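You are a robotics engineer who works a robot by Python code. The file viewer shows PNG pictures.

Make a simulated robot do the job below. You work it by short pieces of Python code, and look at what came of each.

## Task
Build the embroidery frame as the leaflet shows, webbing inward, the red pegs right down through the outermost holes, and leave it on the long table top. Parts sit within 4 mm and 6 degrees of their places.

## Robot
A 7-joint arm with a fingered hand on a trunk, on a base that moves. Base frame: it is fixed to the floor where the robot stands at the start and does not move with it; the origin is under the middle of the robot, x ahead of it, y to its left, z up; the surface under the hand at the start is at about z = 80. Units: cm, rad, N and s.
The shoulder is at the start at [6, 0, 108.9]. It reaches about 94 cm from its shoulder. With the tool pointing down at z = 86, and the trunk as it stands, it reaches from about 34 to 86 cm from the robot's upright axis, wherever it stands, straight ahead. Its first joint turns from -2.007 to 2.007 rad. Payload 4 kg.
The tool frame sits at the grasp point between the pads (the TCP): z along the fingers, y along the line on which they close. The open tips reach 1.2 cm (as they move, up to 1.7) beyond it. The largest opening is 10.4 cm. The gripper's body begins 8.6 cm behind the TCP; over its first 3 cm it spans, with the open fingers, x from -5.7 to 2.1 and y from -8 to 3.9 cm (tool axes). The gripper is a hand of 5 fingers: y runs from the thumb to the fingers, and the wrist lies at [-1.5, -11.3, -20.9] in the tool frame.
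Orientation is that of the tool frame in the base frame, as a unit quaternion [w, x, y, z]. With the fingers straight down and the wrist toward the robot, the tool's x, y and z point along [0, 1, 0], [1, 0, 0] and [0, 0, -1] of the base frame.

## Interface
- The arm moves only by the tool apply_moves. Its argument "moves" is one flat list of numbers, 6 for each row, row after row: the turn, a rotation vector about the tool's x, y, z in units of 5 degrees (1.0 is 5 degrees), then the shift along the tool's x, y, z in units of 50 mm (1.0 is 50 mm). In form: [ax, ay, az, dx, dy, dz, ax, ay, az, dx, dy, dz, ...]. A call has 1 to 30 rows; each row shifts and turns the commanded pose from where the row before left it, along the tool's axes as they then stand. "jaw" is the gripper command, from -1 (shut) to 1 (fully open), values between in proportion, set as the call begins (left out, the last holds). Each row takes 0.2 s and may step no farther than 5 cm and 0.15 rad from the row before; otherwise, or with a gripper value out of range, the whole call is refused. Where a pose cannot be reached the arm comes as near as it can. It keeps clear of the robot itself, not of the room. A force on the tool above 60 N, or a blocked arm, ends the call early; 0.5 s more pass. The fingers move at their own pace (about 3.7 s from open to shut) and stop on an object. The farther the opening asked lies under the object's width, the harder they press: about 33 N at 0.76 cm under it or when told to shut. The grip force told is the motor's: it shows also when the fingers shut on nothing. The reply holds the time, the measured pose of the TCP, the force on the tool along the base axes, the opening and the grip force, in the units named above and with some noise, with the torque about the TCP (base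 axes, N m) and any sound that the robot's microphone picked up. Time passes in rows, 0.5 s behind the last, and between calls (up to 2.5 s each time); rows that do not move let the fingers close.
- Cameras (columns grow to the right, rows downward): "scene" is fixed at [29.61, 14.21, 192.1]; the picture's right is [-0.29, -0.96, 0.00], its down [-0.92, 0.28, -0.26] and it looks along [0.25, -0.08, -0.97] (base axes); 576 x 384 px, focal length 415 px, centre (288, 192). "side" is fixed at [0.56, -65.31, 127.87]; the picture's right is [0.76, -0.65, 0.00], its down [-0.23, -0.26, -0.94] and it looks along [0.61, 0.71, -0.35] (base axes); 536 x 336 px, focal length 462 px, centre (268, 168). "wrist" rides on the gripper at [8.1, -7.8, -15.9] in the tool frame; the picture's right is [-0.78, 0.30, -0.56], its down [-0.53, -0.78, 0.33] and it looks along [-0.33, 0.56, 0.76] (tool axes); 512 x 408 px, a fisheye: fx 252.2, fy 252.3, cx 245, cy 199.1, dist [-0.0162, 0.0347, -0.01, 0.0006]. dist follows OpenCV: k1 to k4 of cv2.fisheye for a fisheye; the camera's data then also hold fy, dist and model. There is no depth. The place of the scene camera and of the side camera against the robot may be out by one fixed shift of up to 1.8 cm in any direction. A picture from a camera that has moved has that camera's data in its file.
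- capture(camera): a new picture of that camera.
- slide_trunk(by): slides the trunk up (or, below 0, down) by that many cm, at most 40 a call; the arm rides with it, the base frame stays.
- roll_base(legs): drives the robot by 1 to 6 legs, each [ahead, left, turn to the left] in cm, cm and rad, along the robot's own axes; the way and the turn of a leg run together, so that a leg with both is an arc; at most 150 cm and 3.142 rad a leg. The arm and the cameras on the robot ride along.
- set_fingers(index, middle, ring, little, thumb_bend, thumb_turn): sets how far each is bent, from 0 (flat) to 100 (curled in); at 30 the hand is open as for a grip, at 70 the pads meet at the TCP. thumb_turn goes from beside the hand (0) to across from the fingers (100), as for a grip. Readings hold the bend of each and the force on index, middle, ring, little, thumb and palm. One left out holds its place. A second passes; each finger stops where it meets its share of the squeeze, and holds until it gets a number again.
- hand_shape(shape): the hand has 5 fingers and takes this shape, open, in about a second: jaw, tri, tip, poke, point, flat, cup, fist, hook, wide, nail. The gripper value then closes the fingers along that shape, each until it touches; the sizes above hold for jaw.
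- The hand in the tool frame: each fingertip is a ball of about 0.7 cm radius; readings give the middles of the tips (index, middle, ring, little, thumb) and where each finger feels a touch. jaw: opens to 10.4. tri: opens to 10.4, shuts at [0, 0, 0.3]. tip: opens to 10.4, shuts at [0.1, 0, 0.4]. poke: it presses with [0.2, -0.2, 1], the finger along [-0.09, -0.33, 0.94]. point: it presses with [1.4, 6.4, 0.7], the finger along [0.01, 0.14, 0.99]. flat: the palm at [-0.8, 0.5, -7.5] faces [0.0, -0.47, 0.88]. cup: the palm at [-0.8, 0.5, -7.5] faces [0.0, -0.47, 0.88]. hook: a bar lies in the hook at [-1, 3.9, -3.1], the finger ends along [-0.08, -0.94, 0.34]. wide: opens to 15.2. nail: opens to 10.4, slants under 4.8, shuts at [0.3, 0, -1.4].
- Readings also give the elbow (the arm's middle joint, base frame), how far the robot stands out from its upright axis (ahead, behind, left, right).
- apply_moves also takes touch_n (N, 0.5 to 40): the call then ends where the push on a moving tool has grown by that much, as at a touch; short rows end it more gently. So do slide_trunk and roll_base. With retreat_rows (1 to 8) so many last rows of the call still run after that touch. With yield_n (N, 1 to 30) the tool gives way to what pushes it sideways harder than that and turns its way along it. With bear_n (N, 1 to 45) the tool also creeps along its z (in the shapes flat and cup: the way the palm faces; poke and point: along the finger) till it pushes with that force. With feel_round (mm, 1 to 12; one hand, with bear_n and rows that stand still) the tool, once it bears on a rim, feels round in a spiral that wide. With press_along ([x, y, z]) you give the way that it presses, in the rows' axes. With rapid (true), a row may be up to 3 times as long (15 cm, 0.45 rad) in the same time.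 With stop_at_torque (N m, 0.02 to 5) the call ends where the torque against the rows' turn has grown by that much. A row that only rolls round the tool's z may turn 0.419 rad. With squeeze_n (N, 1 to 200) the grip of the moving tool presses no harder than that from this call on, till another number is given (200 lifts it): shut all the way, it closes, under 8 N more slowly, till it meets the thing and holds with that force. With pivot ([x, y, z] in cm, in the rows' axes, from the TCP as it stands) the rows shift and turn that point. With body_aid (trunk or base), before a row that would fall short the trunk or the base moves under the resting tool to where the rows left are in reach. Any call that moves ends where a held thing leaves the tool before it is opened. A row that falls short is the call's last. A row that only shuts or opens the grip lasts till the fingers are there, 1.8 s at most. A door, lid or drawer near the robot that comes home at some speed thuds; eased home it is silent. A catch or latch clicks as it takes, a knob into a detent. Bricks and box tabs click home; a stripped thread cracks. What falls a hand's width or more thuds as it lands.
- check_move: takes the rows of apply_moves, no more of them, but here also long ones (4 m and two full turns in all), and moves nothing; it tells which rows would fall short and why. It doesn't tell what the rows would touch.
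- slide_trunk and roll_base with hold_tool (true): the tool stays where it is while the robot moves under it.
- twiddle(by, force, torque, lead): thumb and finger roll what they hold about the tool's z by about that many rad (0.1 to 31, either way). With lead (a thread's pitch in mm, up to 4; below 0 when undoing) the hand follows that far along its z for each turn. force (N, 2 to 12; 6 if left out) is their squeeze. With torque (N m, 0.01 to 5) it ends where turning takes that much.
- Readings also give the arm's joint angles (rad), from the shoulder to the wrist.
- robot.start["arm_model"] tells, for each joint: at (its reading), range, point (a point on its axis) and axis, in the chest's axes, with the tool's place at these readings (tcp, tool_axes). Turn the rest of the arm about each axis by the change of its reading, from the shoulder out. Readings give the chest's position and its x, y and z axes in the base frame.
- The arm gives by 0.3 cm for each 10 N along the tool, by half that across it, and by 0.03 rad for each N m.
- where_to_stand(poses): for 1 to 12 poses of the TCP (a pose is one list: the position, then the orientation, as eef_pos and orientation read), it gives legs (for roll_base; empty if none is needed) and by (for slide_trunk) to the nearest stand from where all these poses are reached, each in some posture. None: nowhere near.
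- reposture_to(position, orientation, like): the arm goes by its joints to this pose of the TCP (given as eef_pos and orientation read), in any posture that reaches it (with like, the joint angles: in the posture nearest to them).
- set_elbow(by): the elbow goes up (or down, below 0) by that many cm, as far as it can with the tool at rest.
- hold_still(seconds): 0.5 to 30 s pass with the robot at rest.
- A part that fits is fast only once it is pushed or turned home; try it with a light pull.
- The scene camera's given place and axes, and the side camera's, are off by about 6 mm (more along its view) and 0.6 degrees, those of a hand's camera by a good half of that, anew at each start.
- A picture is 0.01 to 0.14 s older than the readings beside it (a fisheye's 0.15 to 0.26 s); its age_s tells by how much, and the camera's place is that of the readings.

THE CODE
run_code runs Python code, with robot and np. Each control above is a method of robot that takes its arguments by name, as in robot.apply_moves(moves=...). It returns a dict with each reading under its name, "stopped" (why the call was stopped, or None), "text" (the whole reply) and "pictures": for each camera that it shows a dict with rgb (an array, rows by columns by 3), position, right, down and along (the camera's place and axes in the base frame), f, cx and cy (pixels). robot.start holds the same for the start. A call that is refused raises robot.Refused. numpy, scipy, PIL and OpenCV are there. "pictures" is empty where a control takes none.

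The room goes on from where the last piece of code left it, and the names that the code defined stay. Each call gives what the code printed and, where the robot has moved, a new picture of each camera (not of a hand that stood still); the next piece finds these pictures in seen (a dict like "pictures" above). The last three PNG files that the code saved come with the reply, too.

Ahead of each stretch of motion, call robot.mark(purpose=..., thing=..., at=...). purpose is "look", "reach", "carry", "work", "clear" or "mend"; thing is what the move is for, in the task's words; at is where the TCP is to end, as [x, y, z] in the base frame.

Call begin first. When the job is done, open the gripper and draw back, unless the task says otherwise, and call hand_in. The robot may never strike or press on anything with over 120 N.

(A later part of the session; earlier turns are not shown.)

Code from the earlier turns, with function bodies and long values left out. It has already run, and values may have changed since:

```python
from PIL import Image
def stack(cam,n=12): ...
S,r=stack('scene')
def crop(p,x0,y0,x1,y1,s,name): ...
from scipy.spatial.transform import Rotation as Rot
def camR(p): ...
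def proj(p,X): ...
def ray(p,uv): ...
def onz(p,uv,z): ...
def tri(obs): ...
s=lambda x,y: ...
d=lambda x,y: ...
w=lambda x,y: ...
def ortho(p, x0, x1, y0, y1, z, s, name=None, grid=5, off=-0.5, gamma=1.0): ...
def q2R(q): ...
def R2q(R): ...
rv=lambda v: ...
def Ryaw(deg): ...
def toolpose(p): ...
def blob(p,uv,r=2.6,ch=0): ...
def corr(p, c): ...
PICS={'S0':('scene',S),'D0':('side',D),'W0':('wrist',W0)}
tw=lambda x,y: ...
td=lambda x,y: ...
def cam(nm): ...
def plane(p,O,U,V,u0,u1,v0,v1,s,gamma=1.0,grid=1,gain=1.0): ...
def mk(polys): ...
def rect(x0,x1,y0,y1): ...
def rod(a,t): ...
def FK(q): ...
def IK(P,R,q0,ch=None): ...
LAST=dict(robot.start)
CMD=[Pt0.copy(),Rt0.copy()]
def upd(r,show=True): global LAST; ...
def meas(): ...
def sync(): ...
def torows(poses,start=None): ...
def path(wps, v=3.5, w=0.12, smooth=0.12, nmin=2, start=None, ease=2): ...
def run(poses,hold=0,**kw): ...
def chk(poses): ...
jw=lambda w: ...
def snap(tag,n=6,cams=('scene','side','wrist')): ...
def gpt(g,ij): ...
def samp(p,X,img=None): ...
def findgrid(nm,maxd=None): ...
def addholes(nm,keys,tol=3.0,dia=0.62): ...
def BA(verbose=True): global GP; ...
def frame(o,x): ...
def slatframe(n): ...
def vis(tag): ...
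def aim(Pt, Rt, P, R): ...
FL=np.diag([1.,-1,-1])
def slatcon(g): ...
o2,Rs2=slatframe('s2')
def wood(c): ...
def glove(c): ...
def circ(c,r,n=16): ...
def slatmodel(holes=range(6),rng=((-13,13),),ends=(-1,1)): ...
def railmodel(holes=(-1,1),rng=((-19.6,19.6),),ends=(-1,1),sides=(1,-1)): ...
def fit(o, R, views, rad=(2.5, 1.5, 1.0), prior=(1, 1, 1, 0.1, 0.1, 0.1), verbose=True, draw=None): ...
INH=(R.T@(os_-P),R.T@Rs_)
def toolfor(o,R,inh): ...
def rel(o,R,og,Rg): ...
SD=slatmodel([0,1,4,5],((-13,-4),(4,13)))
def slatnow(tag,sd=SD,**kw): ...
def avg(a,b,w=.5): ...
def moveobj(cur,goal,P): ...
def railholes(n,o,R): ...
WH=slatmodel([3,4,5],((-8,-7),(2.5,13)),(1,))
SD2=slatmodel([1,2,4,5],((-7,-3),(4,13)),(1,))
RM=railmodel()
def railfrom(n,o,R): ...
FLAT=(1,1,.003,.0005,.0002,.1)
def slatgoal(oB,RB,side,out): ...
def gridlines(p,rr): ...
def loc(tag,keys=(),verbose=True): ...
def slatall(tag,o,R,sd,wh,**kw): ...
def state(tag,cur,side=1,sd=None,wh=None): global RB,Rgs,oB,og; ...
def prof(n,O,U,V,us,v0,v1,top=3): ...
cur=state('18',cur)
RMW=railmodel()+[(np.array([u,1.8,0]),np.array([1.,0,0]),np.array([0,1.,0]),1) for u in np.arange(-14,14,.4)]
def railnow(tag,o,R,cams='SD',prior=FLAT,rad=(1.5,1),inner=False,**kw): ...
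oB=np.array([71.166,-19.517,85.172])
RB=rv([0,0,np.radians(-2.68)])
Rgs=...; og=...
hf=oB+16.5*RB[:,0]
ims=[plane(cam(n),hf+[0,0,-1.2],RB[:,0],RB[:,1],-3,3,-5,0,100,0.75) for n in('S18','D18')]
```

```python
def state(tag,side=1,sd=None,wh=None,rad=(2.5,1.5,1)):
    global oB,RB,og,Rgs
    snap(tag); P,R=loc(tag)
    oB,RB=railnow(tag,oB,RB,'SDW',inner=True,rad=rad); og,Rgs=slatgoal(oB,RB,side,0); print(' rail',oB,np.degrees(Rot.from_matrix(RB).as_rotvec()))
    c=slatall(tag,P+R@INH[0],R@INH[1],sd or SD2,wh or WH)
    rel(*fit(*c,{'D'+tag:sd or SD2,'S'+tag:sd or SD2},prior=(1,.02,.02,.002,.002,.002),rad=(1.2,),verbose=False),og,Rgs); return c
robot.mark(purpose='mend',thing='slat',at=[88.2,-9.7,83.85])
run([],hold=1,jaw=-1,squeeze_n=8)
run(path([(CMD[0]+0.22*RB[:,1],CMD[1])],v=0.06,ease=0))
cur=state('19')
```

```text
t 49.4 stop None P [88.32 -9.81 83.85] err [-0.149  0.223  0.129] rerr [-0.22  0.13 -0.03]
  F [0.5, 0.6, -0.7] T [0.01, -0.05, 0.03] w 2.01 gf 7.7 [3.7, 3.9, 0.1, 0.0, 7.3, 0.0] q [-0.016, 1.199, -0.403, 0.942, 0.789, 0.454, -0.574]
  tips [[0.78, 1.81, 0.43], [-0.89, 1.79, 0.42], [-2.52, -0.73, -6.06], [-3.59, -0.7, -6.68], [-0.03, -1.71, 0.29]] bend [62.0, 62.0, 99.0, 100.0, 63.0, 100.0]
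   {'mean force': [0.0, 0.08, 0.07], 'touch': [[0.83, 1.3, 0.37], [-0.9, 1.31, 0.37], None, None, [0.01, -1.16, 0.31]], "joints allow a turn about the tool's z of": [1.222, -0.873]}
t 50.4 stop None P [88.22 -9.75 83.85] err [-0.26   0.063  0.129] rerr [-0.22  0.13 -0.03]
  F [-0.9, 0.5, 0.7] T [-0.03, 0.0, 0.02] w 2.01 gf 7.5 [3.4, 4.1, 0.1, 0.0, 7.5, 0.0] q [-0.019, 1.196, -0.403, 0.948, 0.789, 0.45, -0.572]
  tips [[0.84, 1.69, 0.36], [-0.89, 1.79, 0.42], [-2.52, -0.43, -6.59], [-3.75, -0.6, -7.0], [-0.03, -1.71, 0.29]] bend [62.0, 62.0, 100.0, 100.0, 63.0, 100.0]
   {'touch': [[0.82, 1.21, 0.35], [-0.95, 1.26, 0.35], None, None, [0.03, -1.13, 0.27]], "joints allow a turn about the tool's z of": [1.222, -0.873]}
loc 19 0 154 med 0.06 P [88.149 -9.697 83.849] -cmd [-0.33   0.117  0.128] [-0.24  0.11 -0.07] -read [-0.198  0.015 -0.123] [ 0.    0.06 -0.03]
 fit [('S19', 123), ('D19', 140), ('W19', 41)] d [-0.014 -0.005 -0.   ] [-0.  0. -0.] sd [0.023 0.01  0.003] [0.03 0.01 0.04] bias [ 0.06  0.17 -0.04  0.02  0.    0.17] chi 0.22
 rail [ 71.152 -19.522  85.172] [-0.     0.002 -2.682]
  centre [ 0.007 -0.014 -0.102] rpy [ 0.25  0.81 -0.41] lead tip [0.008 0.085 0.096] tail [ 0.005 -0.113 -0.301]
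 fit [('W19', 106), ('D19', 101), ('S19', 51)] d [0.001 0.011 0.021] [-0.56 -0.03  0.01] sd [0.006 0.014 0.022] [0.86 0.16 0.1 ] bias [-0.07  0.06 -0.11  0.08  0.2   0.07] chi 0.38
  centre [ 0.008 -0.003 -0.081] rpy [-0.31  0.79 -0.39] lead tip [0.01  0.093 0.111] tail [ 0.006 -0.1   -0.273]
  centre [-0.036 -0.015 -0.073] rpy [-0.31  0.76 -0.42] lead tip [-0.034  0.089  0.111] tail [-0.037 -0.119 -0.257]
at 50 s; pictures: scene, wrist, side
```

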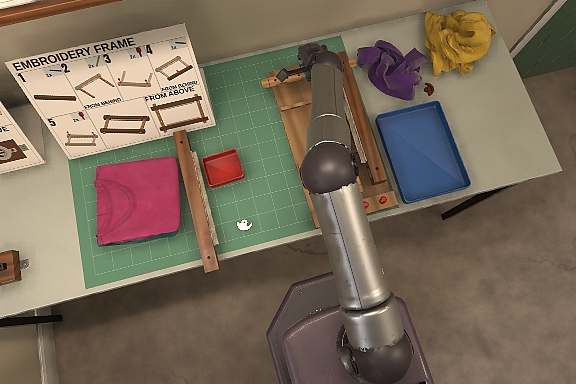

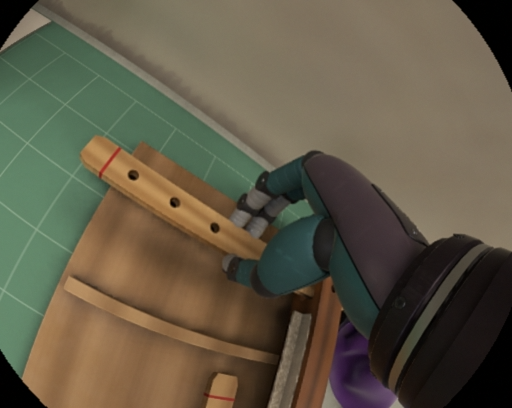

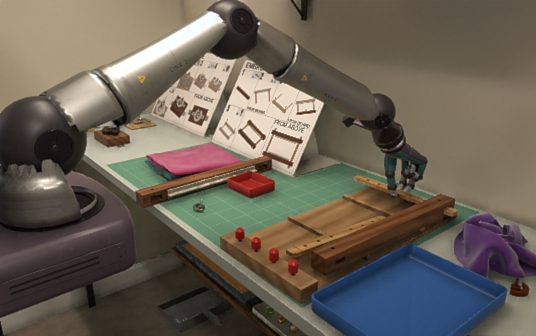

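```python
robot.mark(purpose='clear',thing='slat',at=[88.2,-9.7,89.0])
run([],hold=1,jaw=jw(3.8))
g2=o2+0.5*Rs2[:,0]; Rg2=Rs2@FL
hov=g2+2.6*Rs2[:,1]+3.2*Rs2[:,2]
robot.mark(purpose='reach',thing='slat',at=(g2+1.8*Rs2[:,1]).tolist())
OFF=np.array([-.3,.18,.3])
ps=path([(CMD[0]+[0,0,5],CMD[1]),(hov-OFF+[0.5,0,3],Rg2),(hov-OFF,Rg2)],v=3,w=0.13,smooth=0.1,ease=3)
r=chk(ps); assert 'every row' in r['text']
run(ps,jaw=jw(7.4),hold=1)
snap('20'); P,R=loc('20',['s2_3','s2_4','s2_5'])
oB,RB=railnow('20',oB,RB,'SDW',inner=True); og,Rgs=slatgoal(oB,RB,1,0)
SD3=slatmodel([1,2,3,4,5],((-7,13),),(1,))
S1=slatall('20',*cur,SD3,SD3)
crop(PICS['W20'][1],0,0,400,408,3,'a.png'); crop(PICS['D20'][1],300,165,400,265,10,'b.png')
```

```text
t 52.0 stop None P [88.23 -9.7  83.86] err [-0.25   0.113  0.139] rerr [-0.22  0.13 -0.03]
  F [-0.2, -0.5, 0.3] T [-0.02, 0.01, 0.0] w 3.74 gf 0.0 [0.0, 0.0, 0.1, 0.0, 0.0, 0.1] q [-0.021, 1.196, -0.403, 0.948, 0.789, 0.45, -0.571]
  tips [[0.83, 2.59, 0.41], [-0.89, 2.56, 0.46], [-2.54, -0.69, -5.6], [-3.57, -0.83, -6.27], [-0.01, -2.63, 0.3]] bend [55.0, 55.0, 96.0, 97.0, 56.0, 100.0]
   {'mean force': [-0.17, 0.04, 0.15], "joints allow a turn about the tool's z of": [1.222, -0.873]}
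18 every row is in reach
fingertips at the last pose, as now bent (base frame): [[65.7, -13.0, 85.1], [64.0, -12.9, 85.2], [62.9, -9.6, 91.3], [61.8, -9.5, 92.0], [65.0, -7.6, 85.2]]
t 56.3 stop None P [ 65.11 -10.27  85.53] err [-0.036  0.181  0.172] rerr [ 0.06 -0.16  0.06]
  F [0.3, 0.6, 0.3] T [-0.01, 0.0, -0.03] w 7.59 gf 0.1 [0.0, 0.0, 0.0, 0.0, 0.1, 0.0] q [-0.754, 1.36, -1.281, 1.546, 0.71, 0.984, 1.122]
  tips [[0.75, 4.38, 0.43], [-0.97, 4.36, 0.41], [-2.51, -0.7, -5.53], [-3.75, -0.81, -6.23], [-0.04, -4.53, 0.34]] bend [41.0, 41.0, 95.0, 96.0, 41.0, 99.0]
   {"joints allow a turn about the tool's z of": [1.92, -4.887]}
loc 20 3 44 med 0.04 P [ 64.867 -10.235  85.52 ] -cmd [-0.279  0.216  0.162] [-0.02  0.02  0.01] -read [ 0.044 -0.114 -0.086] [0.02 0.05 0.06]
 fit [('S20', 126), ('D20', 138), ('W20', 121)] d [ 0.003  0.054 -0.003] [0.   0.01 0.08] sd [0.013 0.008 0.006] [0.03 0.01 0.03] bias [-0.01  0.21 -0.04  0.14 -0.05  0.05] chi 0.22
  centre [ 0.015  0.06  -0.066] rpy [-0.08  0.8  -0.16] lead tip [0.016 0.098 0.13 ] tail [ 0.013  0.022 -0.263]
 fit [('W20', 64), ('D20', 161), ('S20', 174)] d [-0.04  -0.063 -0.055] [-0.18 -0.02 -0.17] sd [0.013 0.013 0.013] [0.89 0.13 0.13] bias [-0.1   0.07 -0.09  0.1   0.2   0.05] chi 0.29
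  centre [-0.026 -0.003 -0.121] rpy [-0.26  0.79 -0.33] lead tip [-0.025  0.077  0.071] tail [-0.028 -0.083 -0.313]
at 56 s; pictures: scene, wrist, side, a.png, b.png
```

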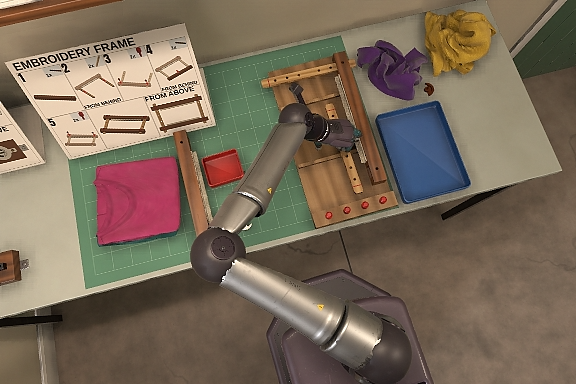

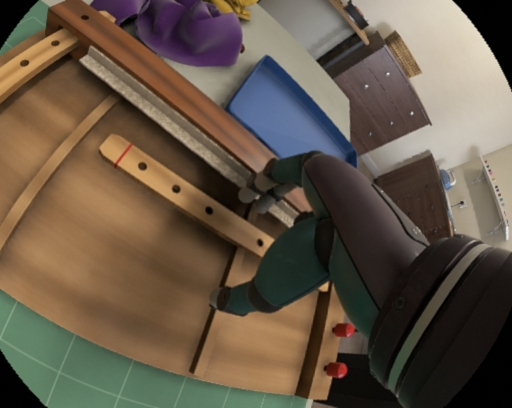

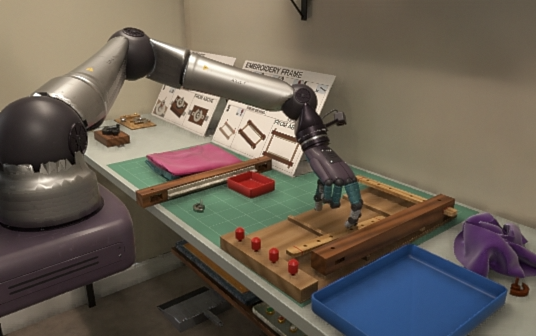

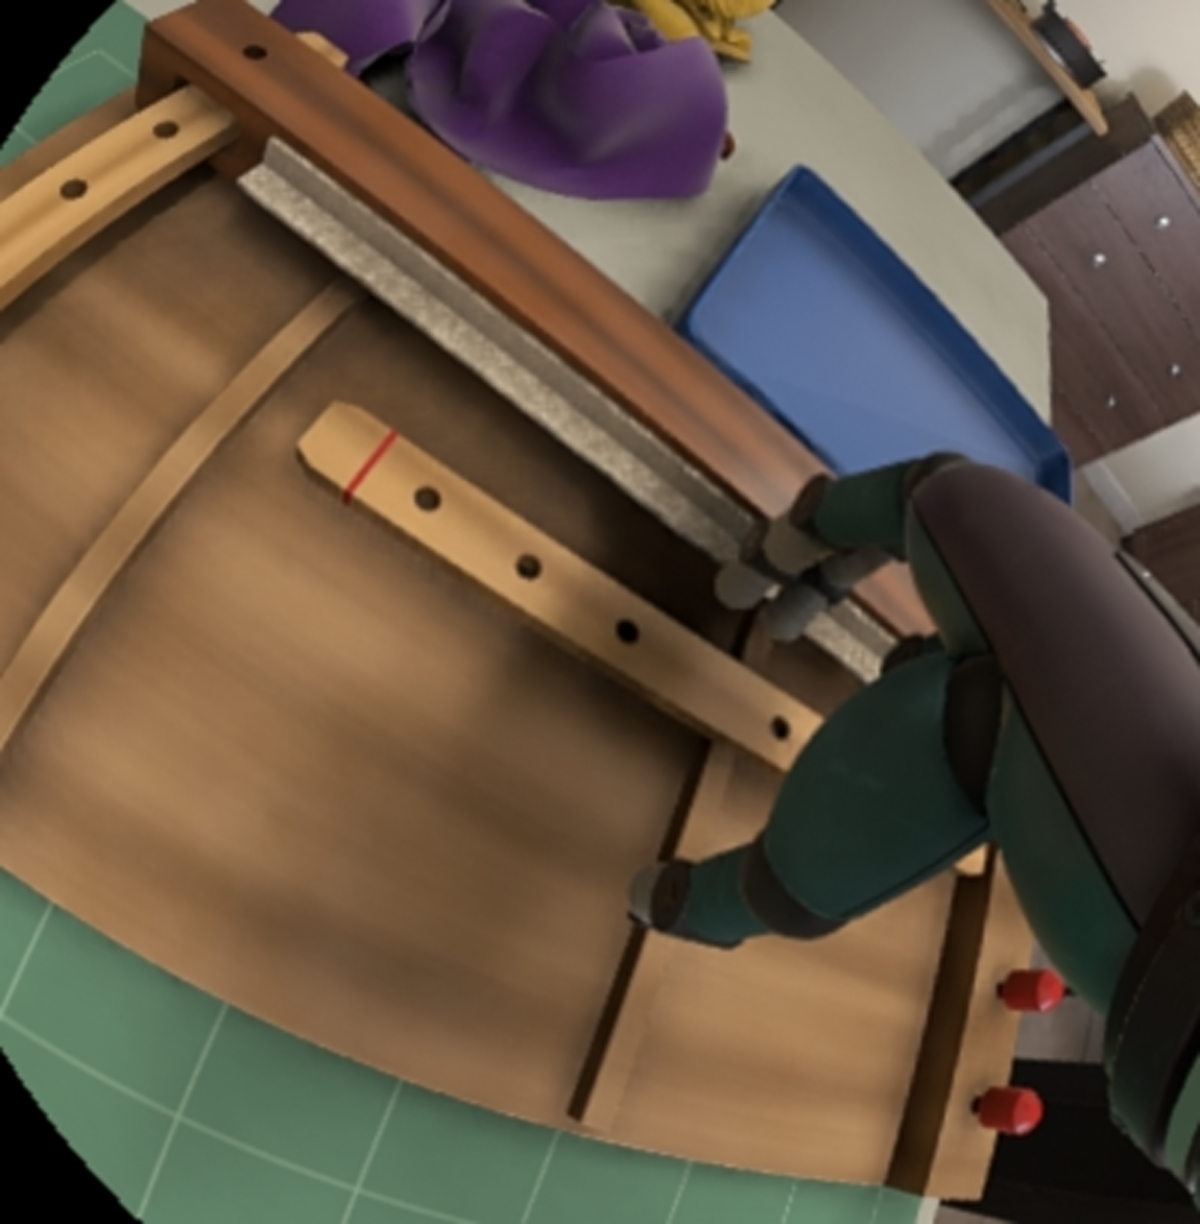

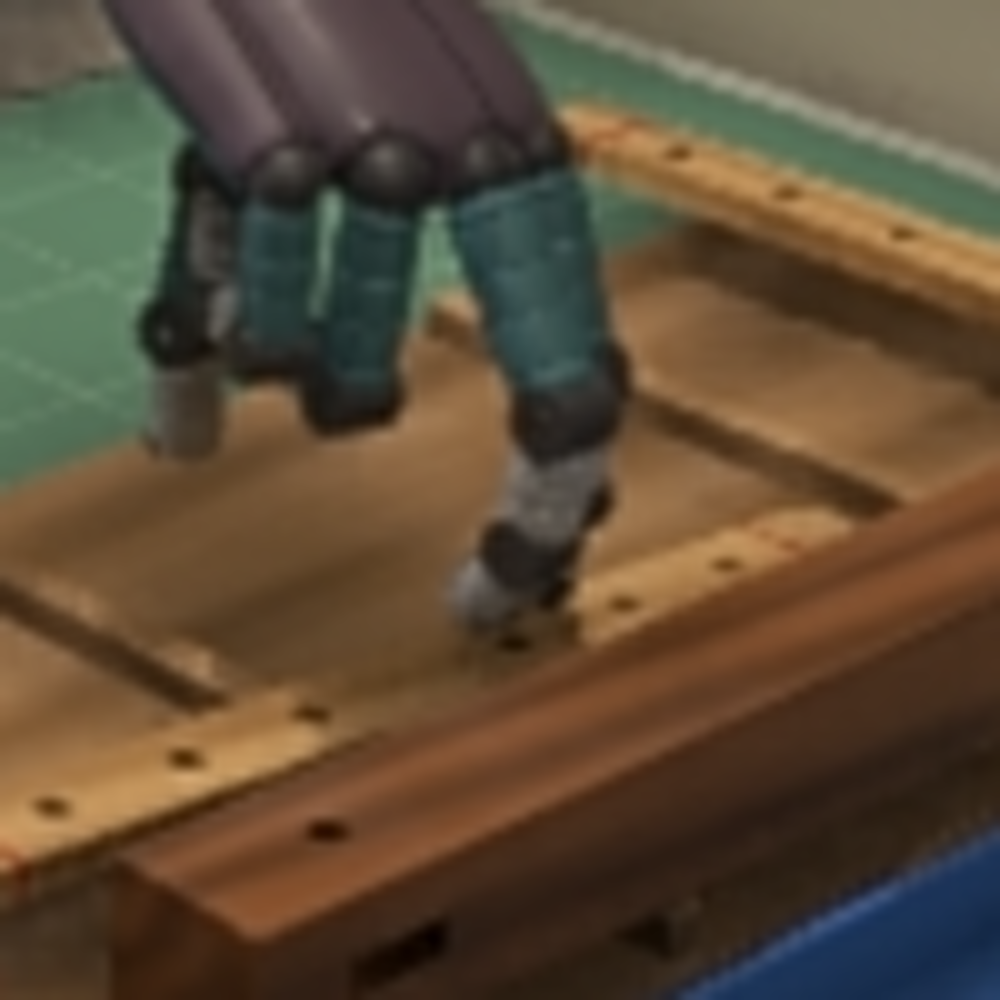

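```python
P,R=vis('20'); pD=cam('D20')
def onplane(p,uv,O,N):
    d_=ray(p,uv); o_=np.array(p['position']); return o_+d_*((O-o_)@N/(d_@N))
for nm,u in (('tip',(488,592)),('dip',(528,553)),('pip',(560,420))):
    X=onplane(pD,np.array([300+u[0]/10,165+u[1]/10]),P-0.97*R[:,0],R[:,0]); print(nm,R.T@(X-P))
for nm,u in (('tip',(737,587)),('dipcap',(751,543)),('pipcap',(811,498))):
    X=onplane(cam('W20'),np.array(u)/3,P+(0.8 if nm=='tip' else 1.7)*R[:,0],R[:,0]); print(nm,R.T@(X-P))
# obstacles in the slat frame at the grasp
for nm,v in (('flap',[-6.5,3.2,-1.6]),('top edge',[-6.5,1.8,0]),('strip',[-6.5,2.0,-0.5])): print(nm,Rs2.T@(oB+RB@v-g2))
print(prof('W20',oB+[0,0,-1.6],RB[:,0],RB[:,1],np.arange(0,8,.1),2.6,3.8,1))
print(Rs2.T@(P-g2))
im=plane(pD,P-0.97*R[:,0],R[:,1],-R[:,2],-7,9,-2,9,70,0.7); Image.fromarray(im).save('a.png')
```

```text
tip [-0.97   4.609  0.285]
dip [-0.97   5.468 -0.877]
pip [-0.97   5.857 -3.796]
tip [0.8   4.42  0.566]
dipcap [ 1.7    4.47  -1.308]
pipcap [ 1.7    4.688 -3.76 ]
flap [ 0.272 -3.105  1.125]
top edge [ 0.139 -4.504  2.72 ]
strip [ 0.177 -4.304  2.221]
[(3.24, -439)]
[0.029 2.637 3.063]
at 56 s; pictures: a.png
```

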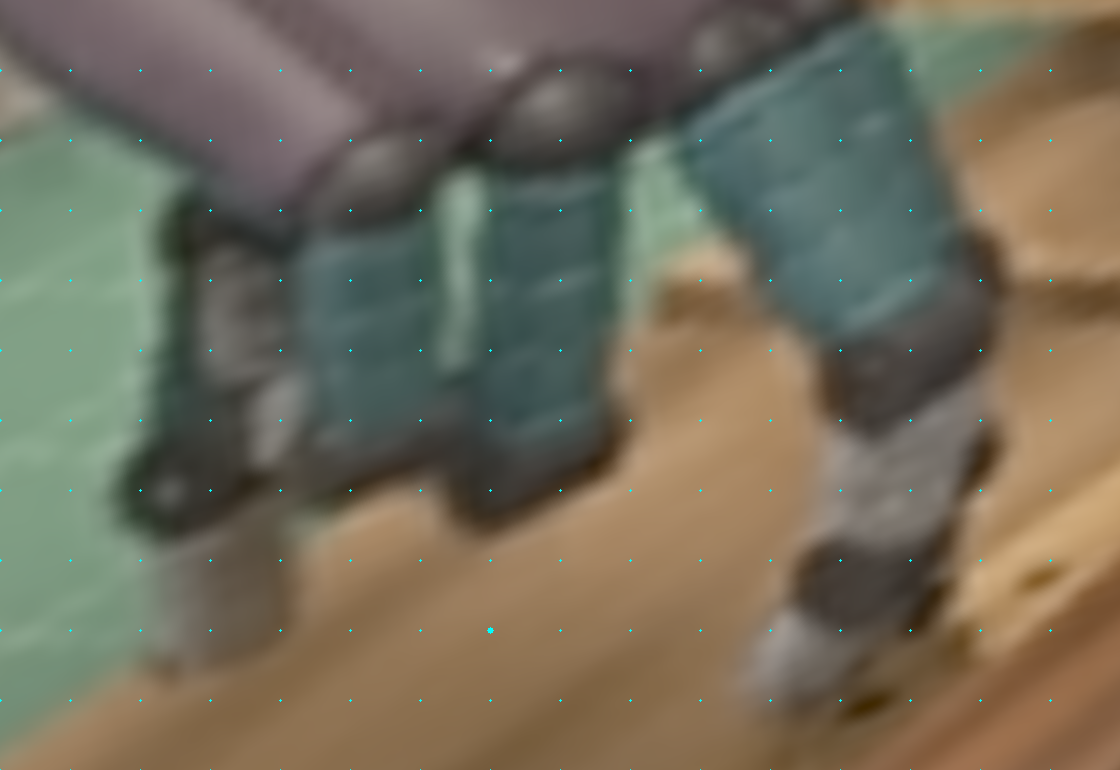

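```python
def tippose(y,z,th,yt):
    R=Rs2@rv([-np.radians(th),0,0])@FL; return g2+Rs2@np.array([0,y,z])-R@np.array([0,yt,0.42]),R
P,R=vis('20')
ps=path([aim(*tippose(-1.55,1.4,6,4.37),P,R),aim(*tippose(-1.72,0.35,6,4.37),P,R)],v=0.6,w=0.05,ease=1)
run(ps,hold=2)
snap('21'); P,R=loc('21',[]); print((P+np.array(LAST['fingertips'])[[0,1,4]]@R.T-g2)@Rs2)
c2=fit(o2,Rs2,{'W21':slatmodel([3,4,5],((2.5,13),),(1,))},prior=(1,1,1,.02,.1,.1)); railnow('21',oB,RB,'SD');
```

```text
t 58.1 stop None P [ 64.88 -10.28  82.75] err [-0.049  0.131  0.135] rerr [-0.04  0.24 -0.04]
  F [0.8, -0.6, 0.7] T [-0.02, 0.02, 0.0] w 7.61 gf 0.0 [0.0, 0.1, 0.1, 0.1, 0.0, 0.0] q [-0.794, 1.47, -1.278, 1.532, 0.691, 0.955, 1.216]
  tips [[0.75, 4.38, 0.43], [-0.97, 4.36, 0.41], [-2.51, -0.7, -5.53], [-3.75, -0.81, -6.23], [-0.04, -4.53, 0.34]] bend [41.0, 41.0, 95.0, 96.0, 41.0, 99.0]
   {'mean force': [0.08, -0.49, 0.04], "joints allow a turn about the tool's z of": [1.92, -4.887]}
loc 21 0 12 med 0.01 P [ 64.711 -10.275  82.688] -cmd [-0.218  0.137  0.074] [-0.04  0.29 -0.05] -read [-0.084 -0.029 -0.119] [0.01 0.02 0.02]
[[ 0.815 -1.809  0.257]
 [-0.905 -1.785  0.282]
 [ 0.03   7.062 -0.586]]
 fit [('W21', 99)] d [0.001 0.018 0.036] [-0.33  0.22 -0.06] sd [0.008 0.046 0.056] [0.87 0.39 0.32] bias [-0.03  0.16] chi 0.16
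 fit [('S21', 136), ('D21', 138)] d [ 0.007 -0.052  0.   ] [ 0.   -0.   -0.09] sd [0.022 0.015 0.003] [0.03 0.01 0.05] bias [ 0.01  0.2  -0.04  0.03] chi 0.27
at 58 s; pictures: scene, wrist, side
```

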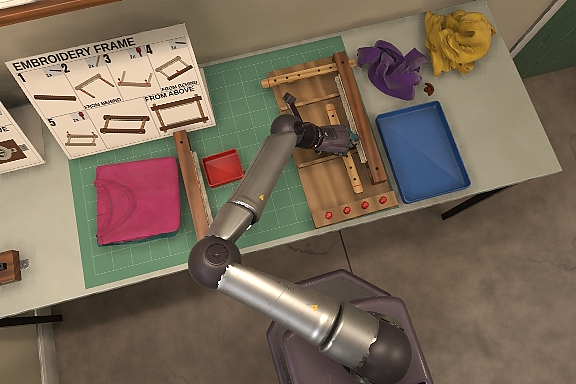

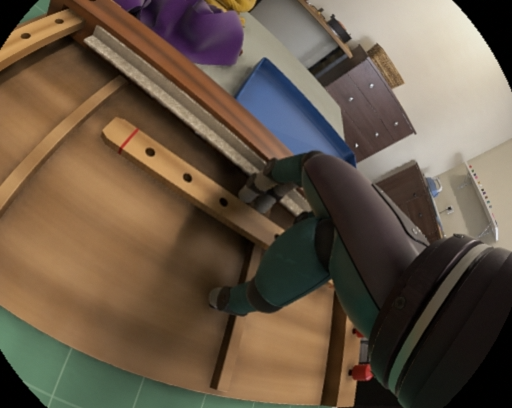

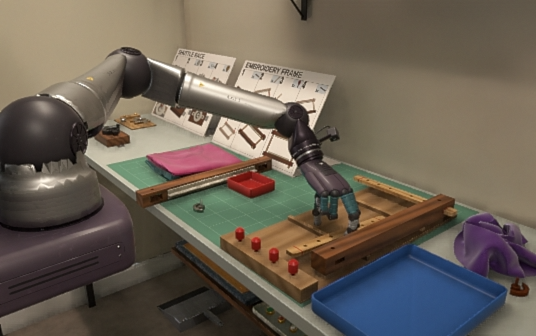

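```python
P,R=vis('21')
ps=[aim(*tippose(-1.8+2.3*t,0.28+0.04*t,6*(1-t),4.37-1.87*t),P,R) for t in np.linspace(1/6,1,6)]
run(ps,jaw=jw(3.6))
snap('22'); P,R=loc('22',[]); print((P+np.array(LAST['fingertips'])[[0,1,4]]@R.T-g2)@Rs2)
ims=[plane(cam(n),o2,Rs2[:,0],Rs2[:,1],-15,15,-4,6,45) for n in('W22','S22')]; Image.fromarray(np.vstack(ims)).save('a.png')
```

```text
t 59.9 stop None P [64.71 -9.84 83.28] err [-0.197  0.163  0.15 ] rerr [0.02 0.02 0.04]
  F [-0.8, -0.2, -0.6] T [0.01, -0.02, 0.01] w 3.42 gf 0.1 [0.1, 0.0, 0.0, 0.0, 0.0, 0.0] q [-0.763, 1.4, -1.258, 1.555, 0.745, 0.958, 1.136]
  tips [[0.8, 2.49, 0.4], [-0.93, 2.49, 0.38], [-2.51, -0.7, -5.53], [-3.55, -0.78, -6.19], [-0.03, -2.52, 0.26]] bend [56.0, 56.0, 95.0, 96.0, 57.0, 100.0]
   {"joints allow a turn about the tool's z of": [1.92, -4.887]}
loc 22 0 30 med 0.02 P [64.548 -9.814 83.246] -cmd [-0.36   0.189  0.115] [-0.08  0.07 -0.03] -read [-0.142  0.082 -0.058] [0.01 0.   0.02]
[[ 0.656  0.558  0.376]
 [-1.074  0.558  0.389]
 [-0.174  5.568  0.51 ]]
at 60 s; pictures: scene, wrist, side, a.png
```

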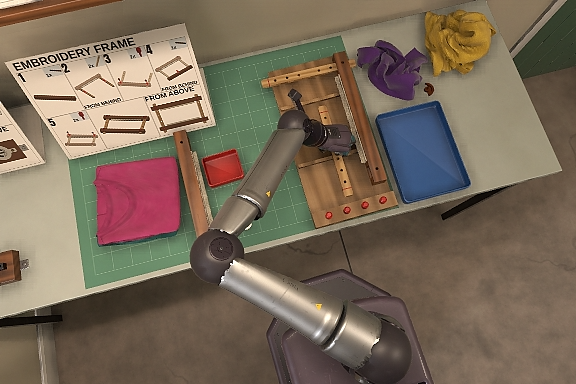

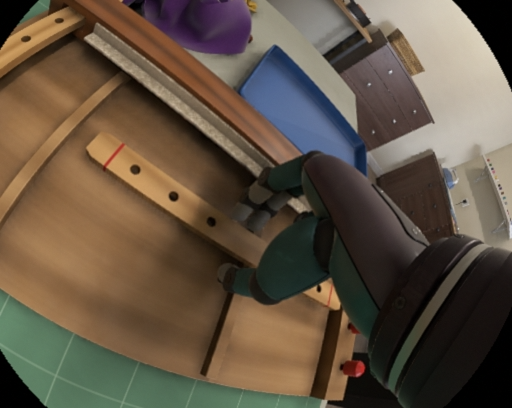

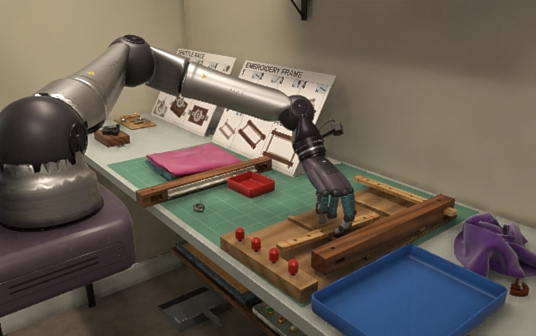

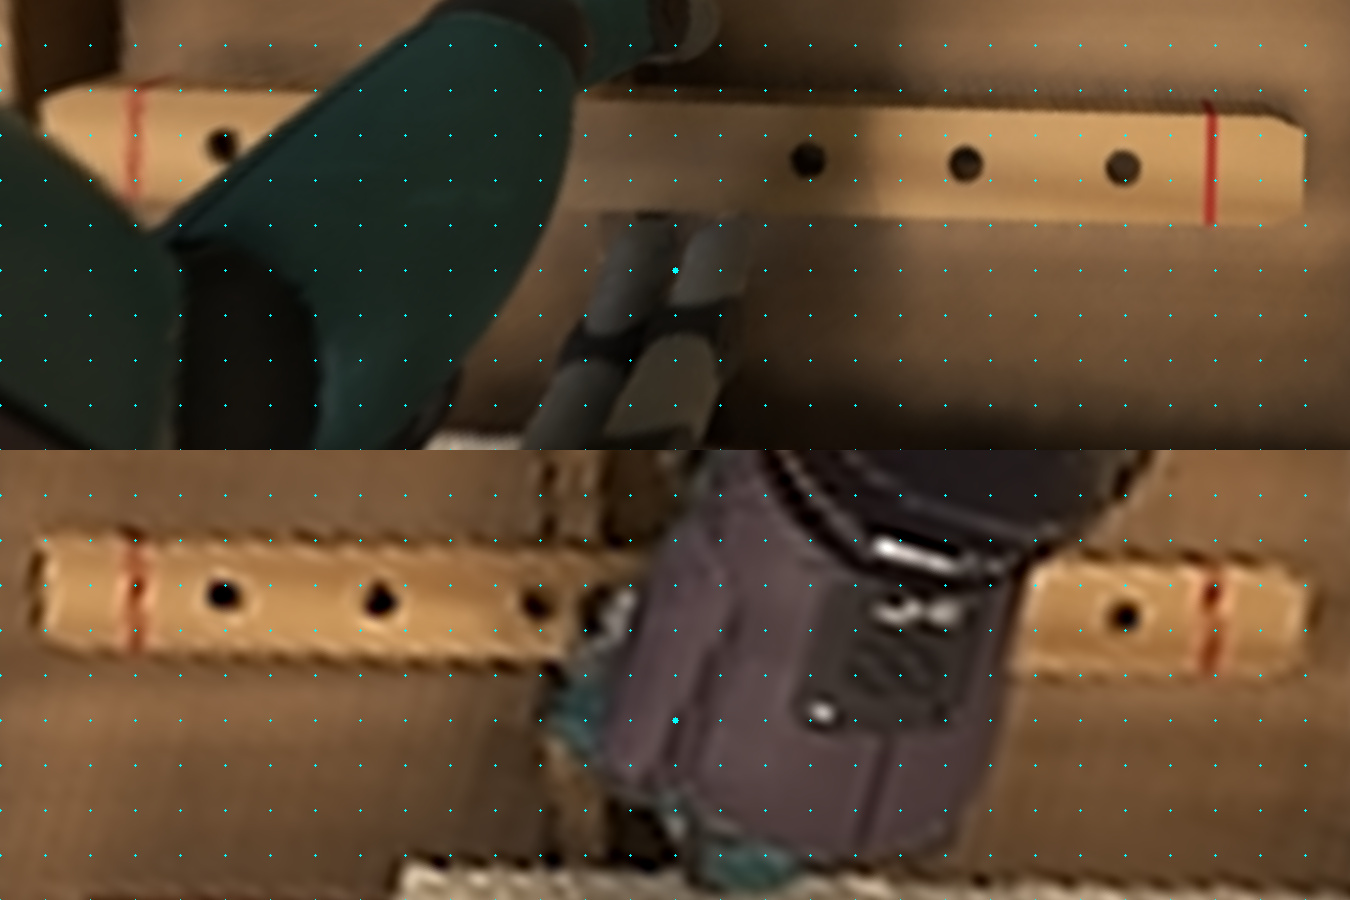

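```python
WH0=slatmodel([0,3,4,5],((-12,-7),(2.5,13)),(1,)); SDf=slatmodel([0,1,5],((-13,-4),(8.5,13)))
c2=fit(o2+2.53*Rs2[:,1],Rs2@rv([0,0,-.025]),{'W22':WH0,'S22':SDf,'D22':SDf},prior=(1,1,.05,.005,.003,.1))
g2b=c2[0]+0.5*c2[1][:,0]; Rg2=c2[1]@FL
P,R=vis('22')
run(path([aim(g2b+[0,0,0.04],Rg2,P,R)],v=0.35,ease=0),hold=2)
snap('23'); P,R=loc('23',[])
c2=fit(*c2,{'W23':WH0},prior=(1,1,1,.005,.02,.1)); print(R.T@(c2[0]-P),np.degrees(Rot.from_matrix(R.T@c2[1]@FL).as_rotvec()))
```

```text
fit [('W22', 120), ('S22', 120), ('D22', 109)] d [-0.033 -0.035 -0.014] [-0.1   0.04  0.06] sd [0.005 0.006 0.009] [0.29 0.05 0.03] bias [-0.03  0.22  0.24  0.   -0.05  0.14] chi 0.28
t 61.0 stop None P [ 64.76 -10.42  82.58] err [-0.188  0.149  0.202] rerr [-0.1  -0.02  0.03]
  F [0.3, -1.1, -0.3] T [-0.01, 0.03, -0.01] w 3.42 gf 0.1 [0.0, 0.0, 0.1, 0.0, 0.0, 0.1] q [-0.744, 1.417, -1.253, 1.536, 0.747, 0.965, 1.157]
  tips [[0.8, 2.49, 0.4], [-0.93, 2.49, 0.38], [-2.51, -0.7, -5.53], [-3.55, -0.78, -6.19], [-0.03, -2.52, 0.26]] bend [56.0, 56.0, 95.0, 96.0, 57.0, 100.0]
   {'mean force': [-0.27, -0.17, -0.18], "joints allow a turn about the tool's z of": [1.92, -4.887]}
loc 23 0 16 med 0.02 P [ 64.578 -10.347  82.564] -cmd [-0.369  0.222  0.186] [-0.06 -0.07  0.08] -read [-0.039  0.089 -0.081] [ 0.01 -0.01  0.02]
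 fit [('W23', 130)] d [-0.065  0.039  0.002] [-0.05 -0.01 -0.28] sd [0.005 0.01  0.016] [0.28 0.1  0.05] bias [-0.03  0.21] chi 0.23
[-0.546 -0.008  0.106] [-0.063 -0.133  0.389]
at 61 s; pictures: scene, wrist, side
```

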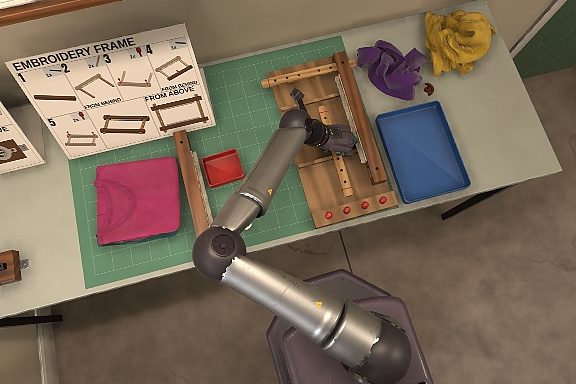

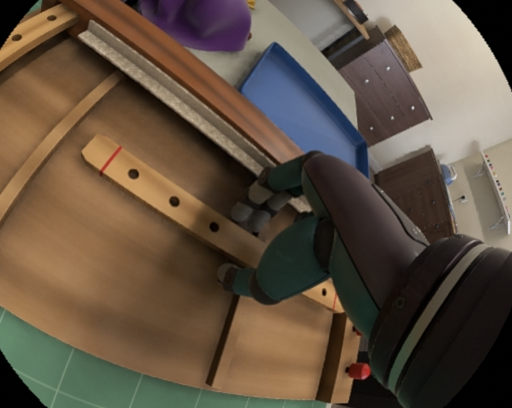

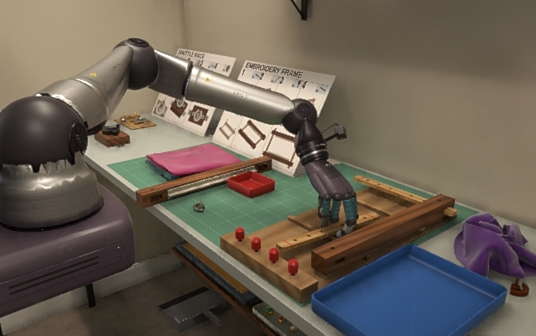

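```python
run([(CMD[0]+[0,0,-0.08],CMD[1])],hold=3,jaw=-1,squeeze_n=16)
assert all(LAST['finger forces'][i]>5 for i in(0,1,4))
snap('24',cams=('wrist',)); P,R=loc('24',[])
c2=fit(P+R@np.array([-.55,0,0.03]),R@FL,{'W24':WH0},prior=(1,1,1,.01,.1,.1)); INH=(R.T@(c2[0]-P),R.T@c2[1]); print(INH[0],np.degrees(Rot.from_matrix(INH[1]@FL).as_rotvec()))
oB=np.array([71.155,-19.52,85.172]); RB=rv([0,0,np.radians(-2.68)])
def slatgoal(oB,RB,side,out): return oB+RB@np.array([16.5*side,10+out,-1.28]),RB@rv([0,0,np.pi/2])
Pg,Rg=toolfor(*slatgoal(oB,RB,-1,5.8+1.2),INH); Pe,_=toolfor(*slatgoal(oB,RB,-1,0),INH); print(Pg,Pe)
OFF=np.array([-.25,.15,.2])
ps=path([(CMD[0]+[0,0.3,5.5],CMD[1]),(Pg-OFF+[0,1.5,4],Rg),(Pg-OFF,Rg)],v=3,w=0.13,smooth=0.1,ease=3)
r=chk(ps+path([(Pe-OFF,Rg)],start=ps[-1],v=2,ease=0)); assert 'every row' in r['text']
robot.mark(purpose='carry',thing='slat',at=Pe.tolist())
run(ps,hold=2)
cur=state('25',-1,SD,WH0)
```

```text
t 62.9 stop None P [ 64.8  -10.46  82.45] err [-0.148  0.109  0.152] rerr [-0.1  -0.02  0.03]
  F [0.2, 0.0, -0.4] T [0.0, -0.01, 0.02] w 1.86 gf 16.0 [8.2, 6.7, 0.0, 0.0, 15.1, 0.0] q [-0.744, 1.419, -1.251, 1.536, 0.747, 0.963, 1.159]
  tips [[0.84, 1.6, 0.45], [-0.83, 1.67, 0.23], [-2.51, -0.66, -6.24], [-3.6, -0.76, -6.77], [0.01, -1.67, 0.27]] bend [62.0, 62.0, 100.0, 100.0, 64.0, 100.0]
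   {'mean force': [-0.22, 0.78, 0.05], 'touch': [[0.88, 1.2, 0.4], [-0.75, 1.19, 0.33], None, None, [0.0, -1.21, 0.31]], "joints allow a turn about the tool's z of": [1.92, -4.887]}
loc 24 0 13 med 0.02 P [ 64.611 -10.39   82.377] -cmd [-0.336  0.179  0.078] [-0.13 -0.01  0.01] -read [-0.126  0.033 -0.063] [0.   0.01 0.  ]
 fit [('W24', 121)] d [ 0.02  -0.002  0.149] [-0.14  0.08  2.37] sd [0.006 0.011 0.018] [0.54 0.1  0.05] bias [0.04 0.06] chi 0.25
[-0.53   0.002 -0.119] [-0.142 -0.079 -2.371]
[55.512 -1.239 83.773] [55.185 -8.231 83.773]
23 every row is in reach
fingertips at the last pose, as now bent (base frame): [[56.9, -7.6, 83.3], [56.9, -9.3, 83.4], [54.3, -10.8, 90.0], [54.1, -11.8, 90.5], [53.5, -8.2, 83.4]]
t 67.3 stop None P [55.47 -1.27 83.56] err [-0.292  0.119 -0.013] rerr [-0.17 -0.05 -0.22]
  F [0.0, -0.4, -0.1] T [-0.01, 0.0, 0.03] w 1.8 gf 15.6 [8.6, 6.2, 0.0, 0.0, 14.8, 0.1] q [0.038, 0.574, -0.023, 2.279, 0.035, -0.36, 0.002]
  tips [[0.92, 1.7, 0.51], [-0.84, 1.71, 0.31], [-2.49, -0.48, -6.55], [-3.74, -0.49, -7.0], [0.01, -1.67, 0.27]] bend [62.0, 63.0, 100.0, 100.0, 64.0, 100.0]
   {'mean force': [-0.06, 0.05, -0.21], 'touch': [[0.9, 1.24, 0.45], [-0.92, 1.21, 0.29], None, None, [0.0, -1.21, 0.3]], "joints allow a turn about the tool's z of": [0.524, -4.014]}
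loc 25 0 399 med 0.1 P [55.463 -1.13  83.65 ] -cmd [-0.299  0.259  0.077] [-0.2  -0.11 -0.21] -read [0.179 0.042 0.004] [ 0.01 -0.06  0.04]
 fit [('S25', 126), ('D25', 144), ('W25', 92)] d [ 0.028  0.031 -0.03 ] [-0.    0.    0.07] sd [0.022 0.012 0.009] [0.03 0.01 0.05] bias [-0.01  0.19 -0.04  0.   -0.3   0.06] chi 0.21
 rail [ 71.184 -19.491  85.142] [-0.001  0.002 -2.607]
  centre [ 7.13   0.084 -0.093] rpy [-0.66  0.8  -2.09] lead tip [7.14  0.597 0.1  ] tail [ 7.119 -0.428 -0.285]
 fit [('W25', 129), ('D25', 130), ('S25', 143)] d [-0.003  0.003 -0.033] [-0.93  0.01 -0.1 ] sd [0.005 0.008 0.013] [0.98 0.08 0.05] bias [-0.1  -0.08  0.04  0.06  0.09  0.02] chi 0.53
  centre [ 7.127  0.087 -0.126] rpy [-1.59  0.83 -2.19] lead tip [7.138 0.624 0.069] tail [ 7.115 -0.451 -0.321]
  centre [ 7.154  0.141 -0.172] rpy [-1.58  0.84 -2.15] lead tip [7.165 0.668 0.026] tail [ 7.142 -0.387 -0.369]
at 67 s; pictures: scene, wrist, side
```

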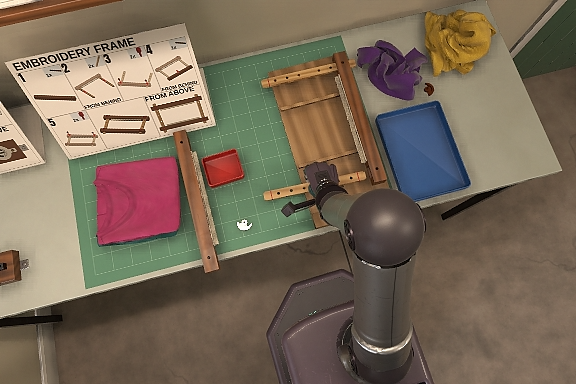

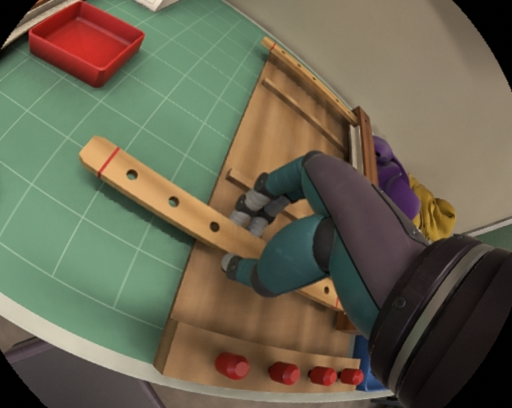

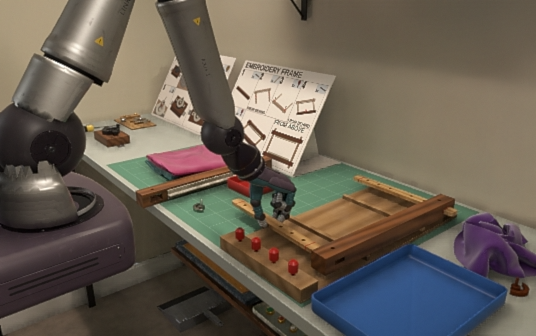

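```python
P,R=vis('25'); a=fit(*cur,{'W25':WH0},prior=(1,1,1,.02,.1,.1),verbose=False); INH=(R.T@(a[0]-P),R.T@a[1]); print(INH[0],np.degrees(Rot.from_matrix(INH[1]@FL).as_rotvec()))
def noroll(c,keep=0.3):
    f_=frame(c[0],c[1][:,0]); return avg(f_,c,keep)
oB[2]=85.165
run(path([moveobj(noroll(cur),slatgoal(oB,RB,-1,5.7),P)],v=0.45,ease=0),hold=2)
cur=state('26',-1,SD,WH0)
```

```text
[-0.497 -0.026 -0.125] [-1.451 -0.647 -0.567]
t 68.6 stop None P [55.62 -2.61 84.  ] err [-0.144  0.205  0.272] rerr [ 0.08 -0.28 -0.07]
  F [0.2, 0.0, -0.6] T [0.0, 0.02, -0.04] w 1.8 gf 16.2 [8.5, 6.2, 0.0, 0.0, 14.7, 0.0] q [0.197, 0.569, 0.065, 2.267, -0.127, -0.33, 0.035]
  tips [[0.92, 1.7, 0.51], [-0.84, 1.71, 0.31], [-2.49, -0.48, -6.55], [-3.74, -0.49, -7.0], [0.01, -1.67, 0.27]] bend [62.0, 63.0, 100.0, 100.0, 64.0, 100.0]
   {'mean force': [-0.1, -0.17, -0.22], 'touch': [[0.86, 1.25, 0.42], [-0.85, 1.18, 0.26], None, None, [-0.01, -1.23, 0.29]], "joints allow a turn about the tool's z of": [0.698, -4.014]}
loc 26 0 400 med 0.1 P [55.5   -2.648 83.85 ] -cmd [-0.264  0.167  0.122] [ 0.1  -0.17 -0.12] -read [-0.022  0.097 -0.128] [ 0.02 -0.04 -0.13]
 fit [('S26', 126), ('D26', 144), ('W26', 98)] d [ 0.011  0.017 -0.041] [-0.   -0.   -0.03] sd [0.021 0.012 0.01 ] [0.03 0.01 0.05] bias [-0.02  0.29 -0.04 -0.   -0.23  0.08] chi 0.22
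 rail [ 71.196 -19.474  85.124] [-0.002  0.001 -2.637]
  centre [ 5.585 -0.02   0.12 ] rpy [-0.73 -0.32  0.21] lead tip [ 5.585 -0.07   0.043] tail [5.584 0.031 0.197]
 fit [('W26', 129), ('D26', 137), ('S26', 133)] d [ 0.001  0.003 -0.003] [ 0.16 -0.04 -0.  ] sd [0.005 0.007 0.011] [0.77 0.06 0.04] bias [-0.09 -0.04  0.05 -0.05  0.02  0.07] chi 0.28
  centre [ 5.585 -0.016  0.117] rpy [-0.57 -0.36  0.21] lead tip [ 5.586 -0.067  0.03 ] tail [5.585 0.035 0.205]
  centre [ 5.614 -0.004  0.108] rpy [-0.57 -0.39  0.23] lead tip [ 5.614 -0.061  0.014] tail [5.613 0.053 0.202]
at 69 s; pictures: scene, wrist, side
```

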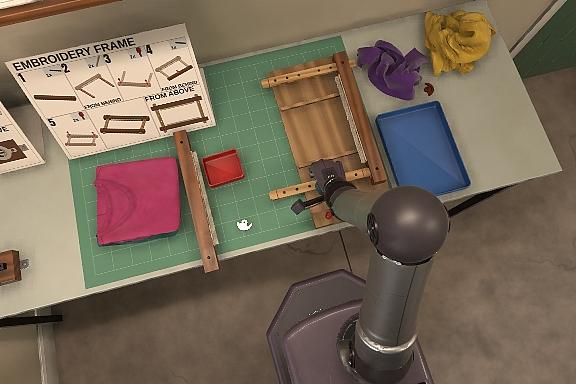

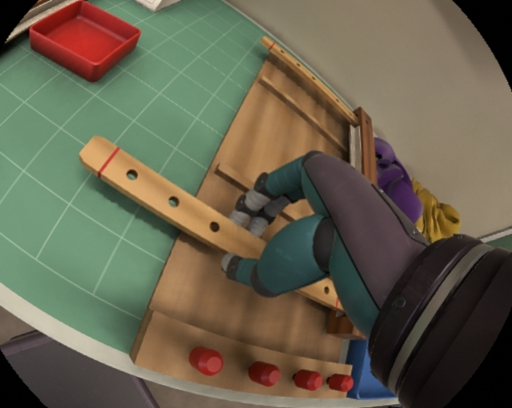

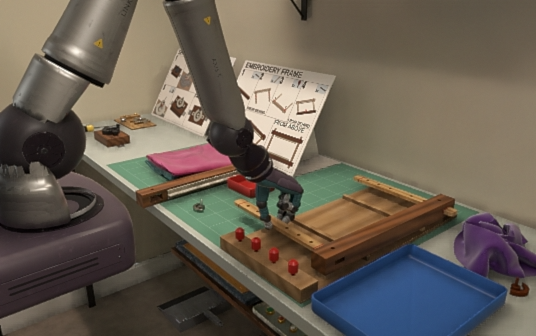

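```python
robot.mark(purpose='work',thing='slat',at=Pe.tolist())
run(path([(CMD[0]-2.8*RB[:,1]+[-0.02,0,-0.02],CMD[1])],v=0.4,ease=1),touch_n=4)
oB[2]=85.16; cur=state('27',-1,SD,WH)
```

```text
t 70.9 stop None P [55.36 -5.48 83.86] err [-0.255  0.132  0.152] rerr [ 0.08 -0.28 -0.07]
  F [-0.5, 0.1, -0.8] T [0.01, 0.0, -0.05] w 1.8 gf 16.1 [8.6, 6.2, 0.1, 0.0, 14.7, 0.1] q [0.335, 0.578, 0.113, 2.253, -0.246, -0.319, 0.056]
  tips [[0.92, 1.7, 0.51], [-0.84, 1.71, 0.31], [-2.49, -0.48, -6.55], [-3.74, -0.49, -7.0], [0.11, -1.67, 0.28]] bend [62.0, 63.0, 100.0, 100.0, 64.0, 100.0]
   {'touch': [[0.86, 1.14, 0.33], [-0.9, 1.19, 0.25], None, None, [0.16, -1.21, 0.35]], "joints allow a turn about the tool's z of": [4.014, -3.84]}
loc 27 0 367 med 0.09 P [55.364 -5.353 83.773] -cmd [-0.251  0.259  0.065] [ 0.13 -0.18 -0.09] -read [ 0.072  0.237 -0.078] [ 0.05 -0.02  0.01]
 fit [('S27', 125), ('D27', 143), ('W27', 101)] d [-0.013  0.004 -0.026] [-0.    0.    0.06] sd [0.018 0.011 0.009] [0.03 0.01 0.04] bias [ 0.01  0.25 -0.05  0.03 -0.3   0.07] chi 0.22
 rail [ 71.183 -19.469  85.134] [-0.003  0.004 -2.576]
  centre [ 2.898 -0.037  0.014] rpy [-0.55 -0.14 -0.12] lead tip [ 2.898 -0.008 -0.021] tail [ 2.898 -0.067  0.05 ]
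 fit [('W27', 106), ('D27', 124), ('S27', 125)] d [-0.001  0.008  0.027] [ 0.6   0.08 -0.02] sd [0.005 0.01  0.015] [0.84 0.1  0.06] bias [-0.12  0.06 -0.01 -0.05  0.16  0.05] chi 0.36
  centre [ 2.897 -0.029  0.042] rpy [ 0.05 -0.06 -0.15] lead tip [2.897 0.007 0.026] tail [ 2.897 -0.065  0.057]
  centre [ 2.828 -0.045  0.062] rpy [ 0.06 -0.12 -0.21] lead tip [2.828 0.007 0.033] tail [ 2.828 -0.096  0.091]
at 71 s; pictures: scene, wrist, side
```

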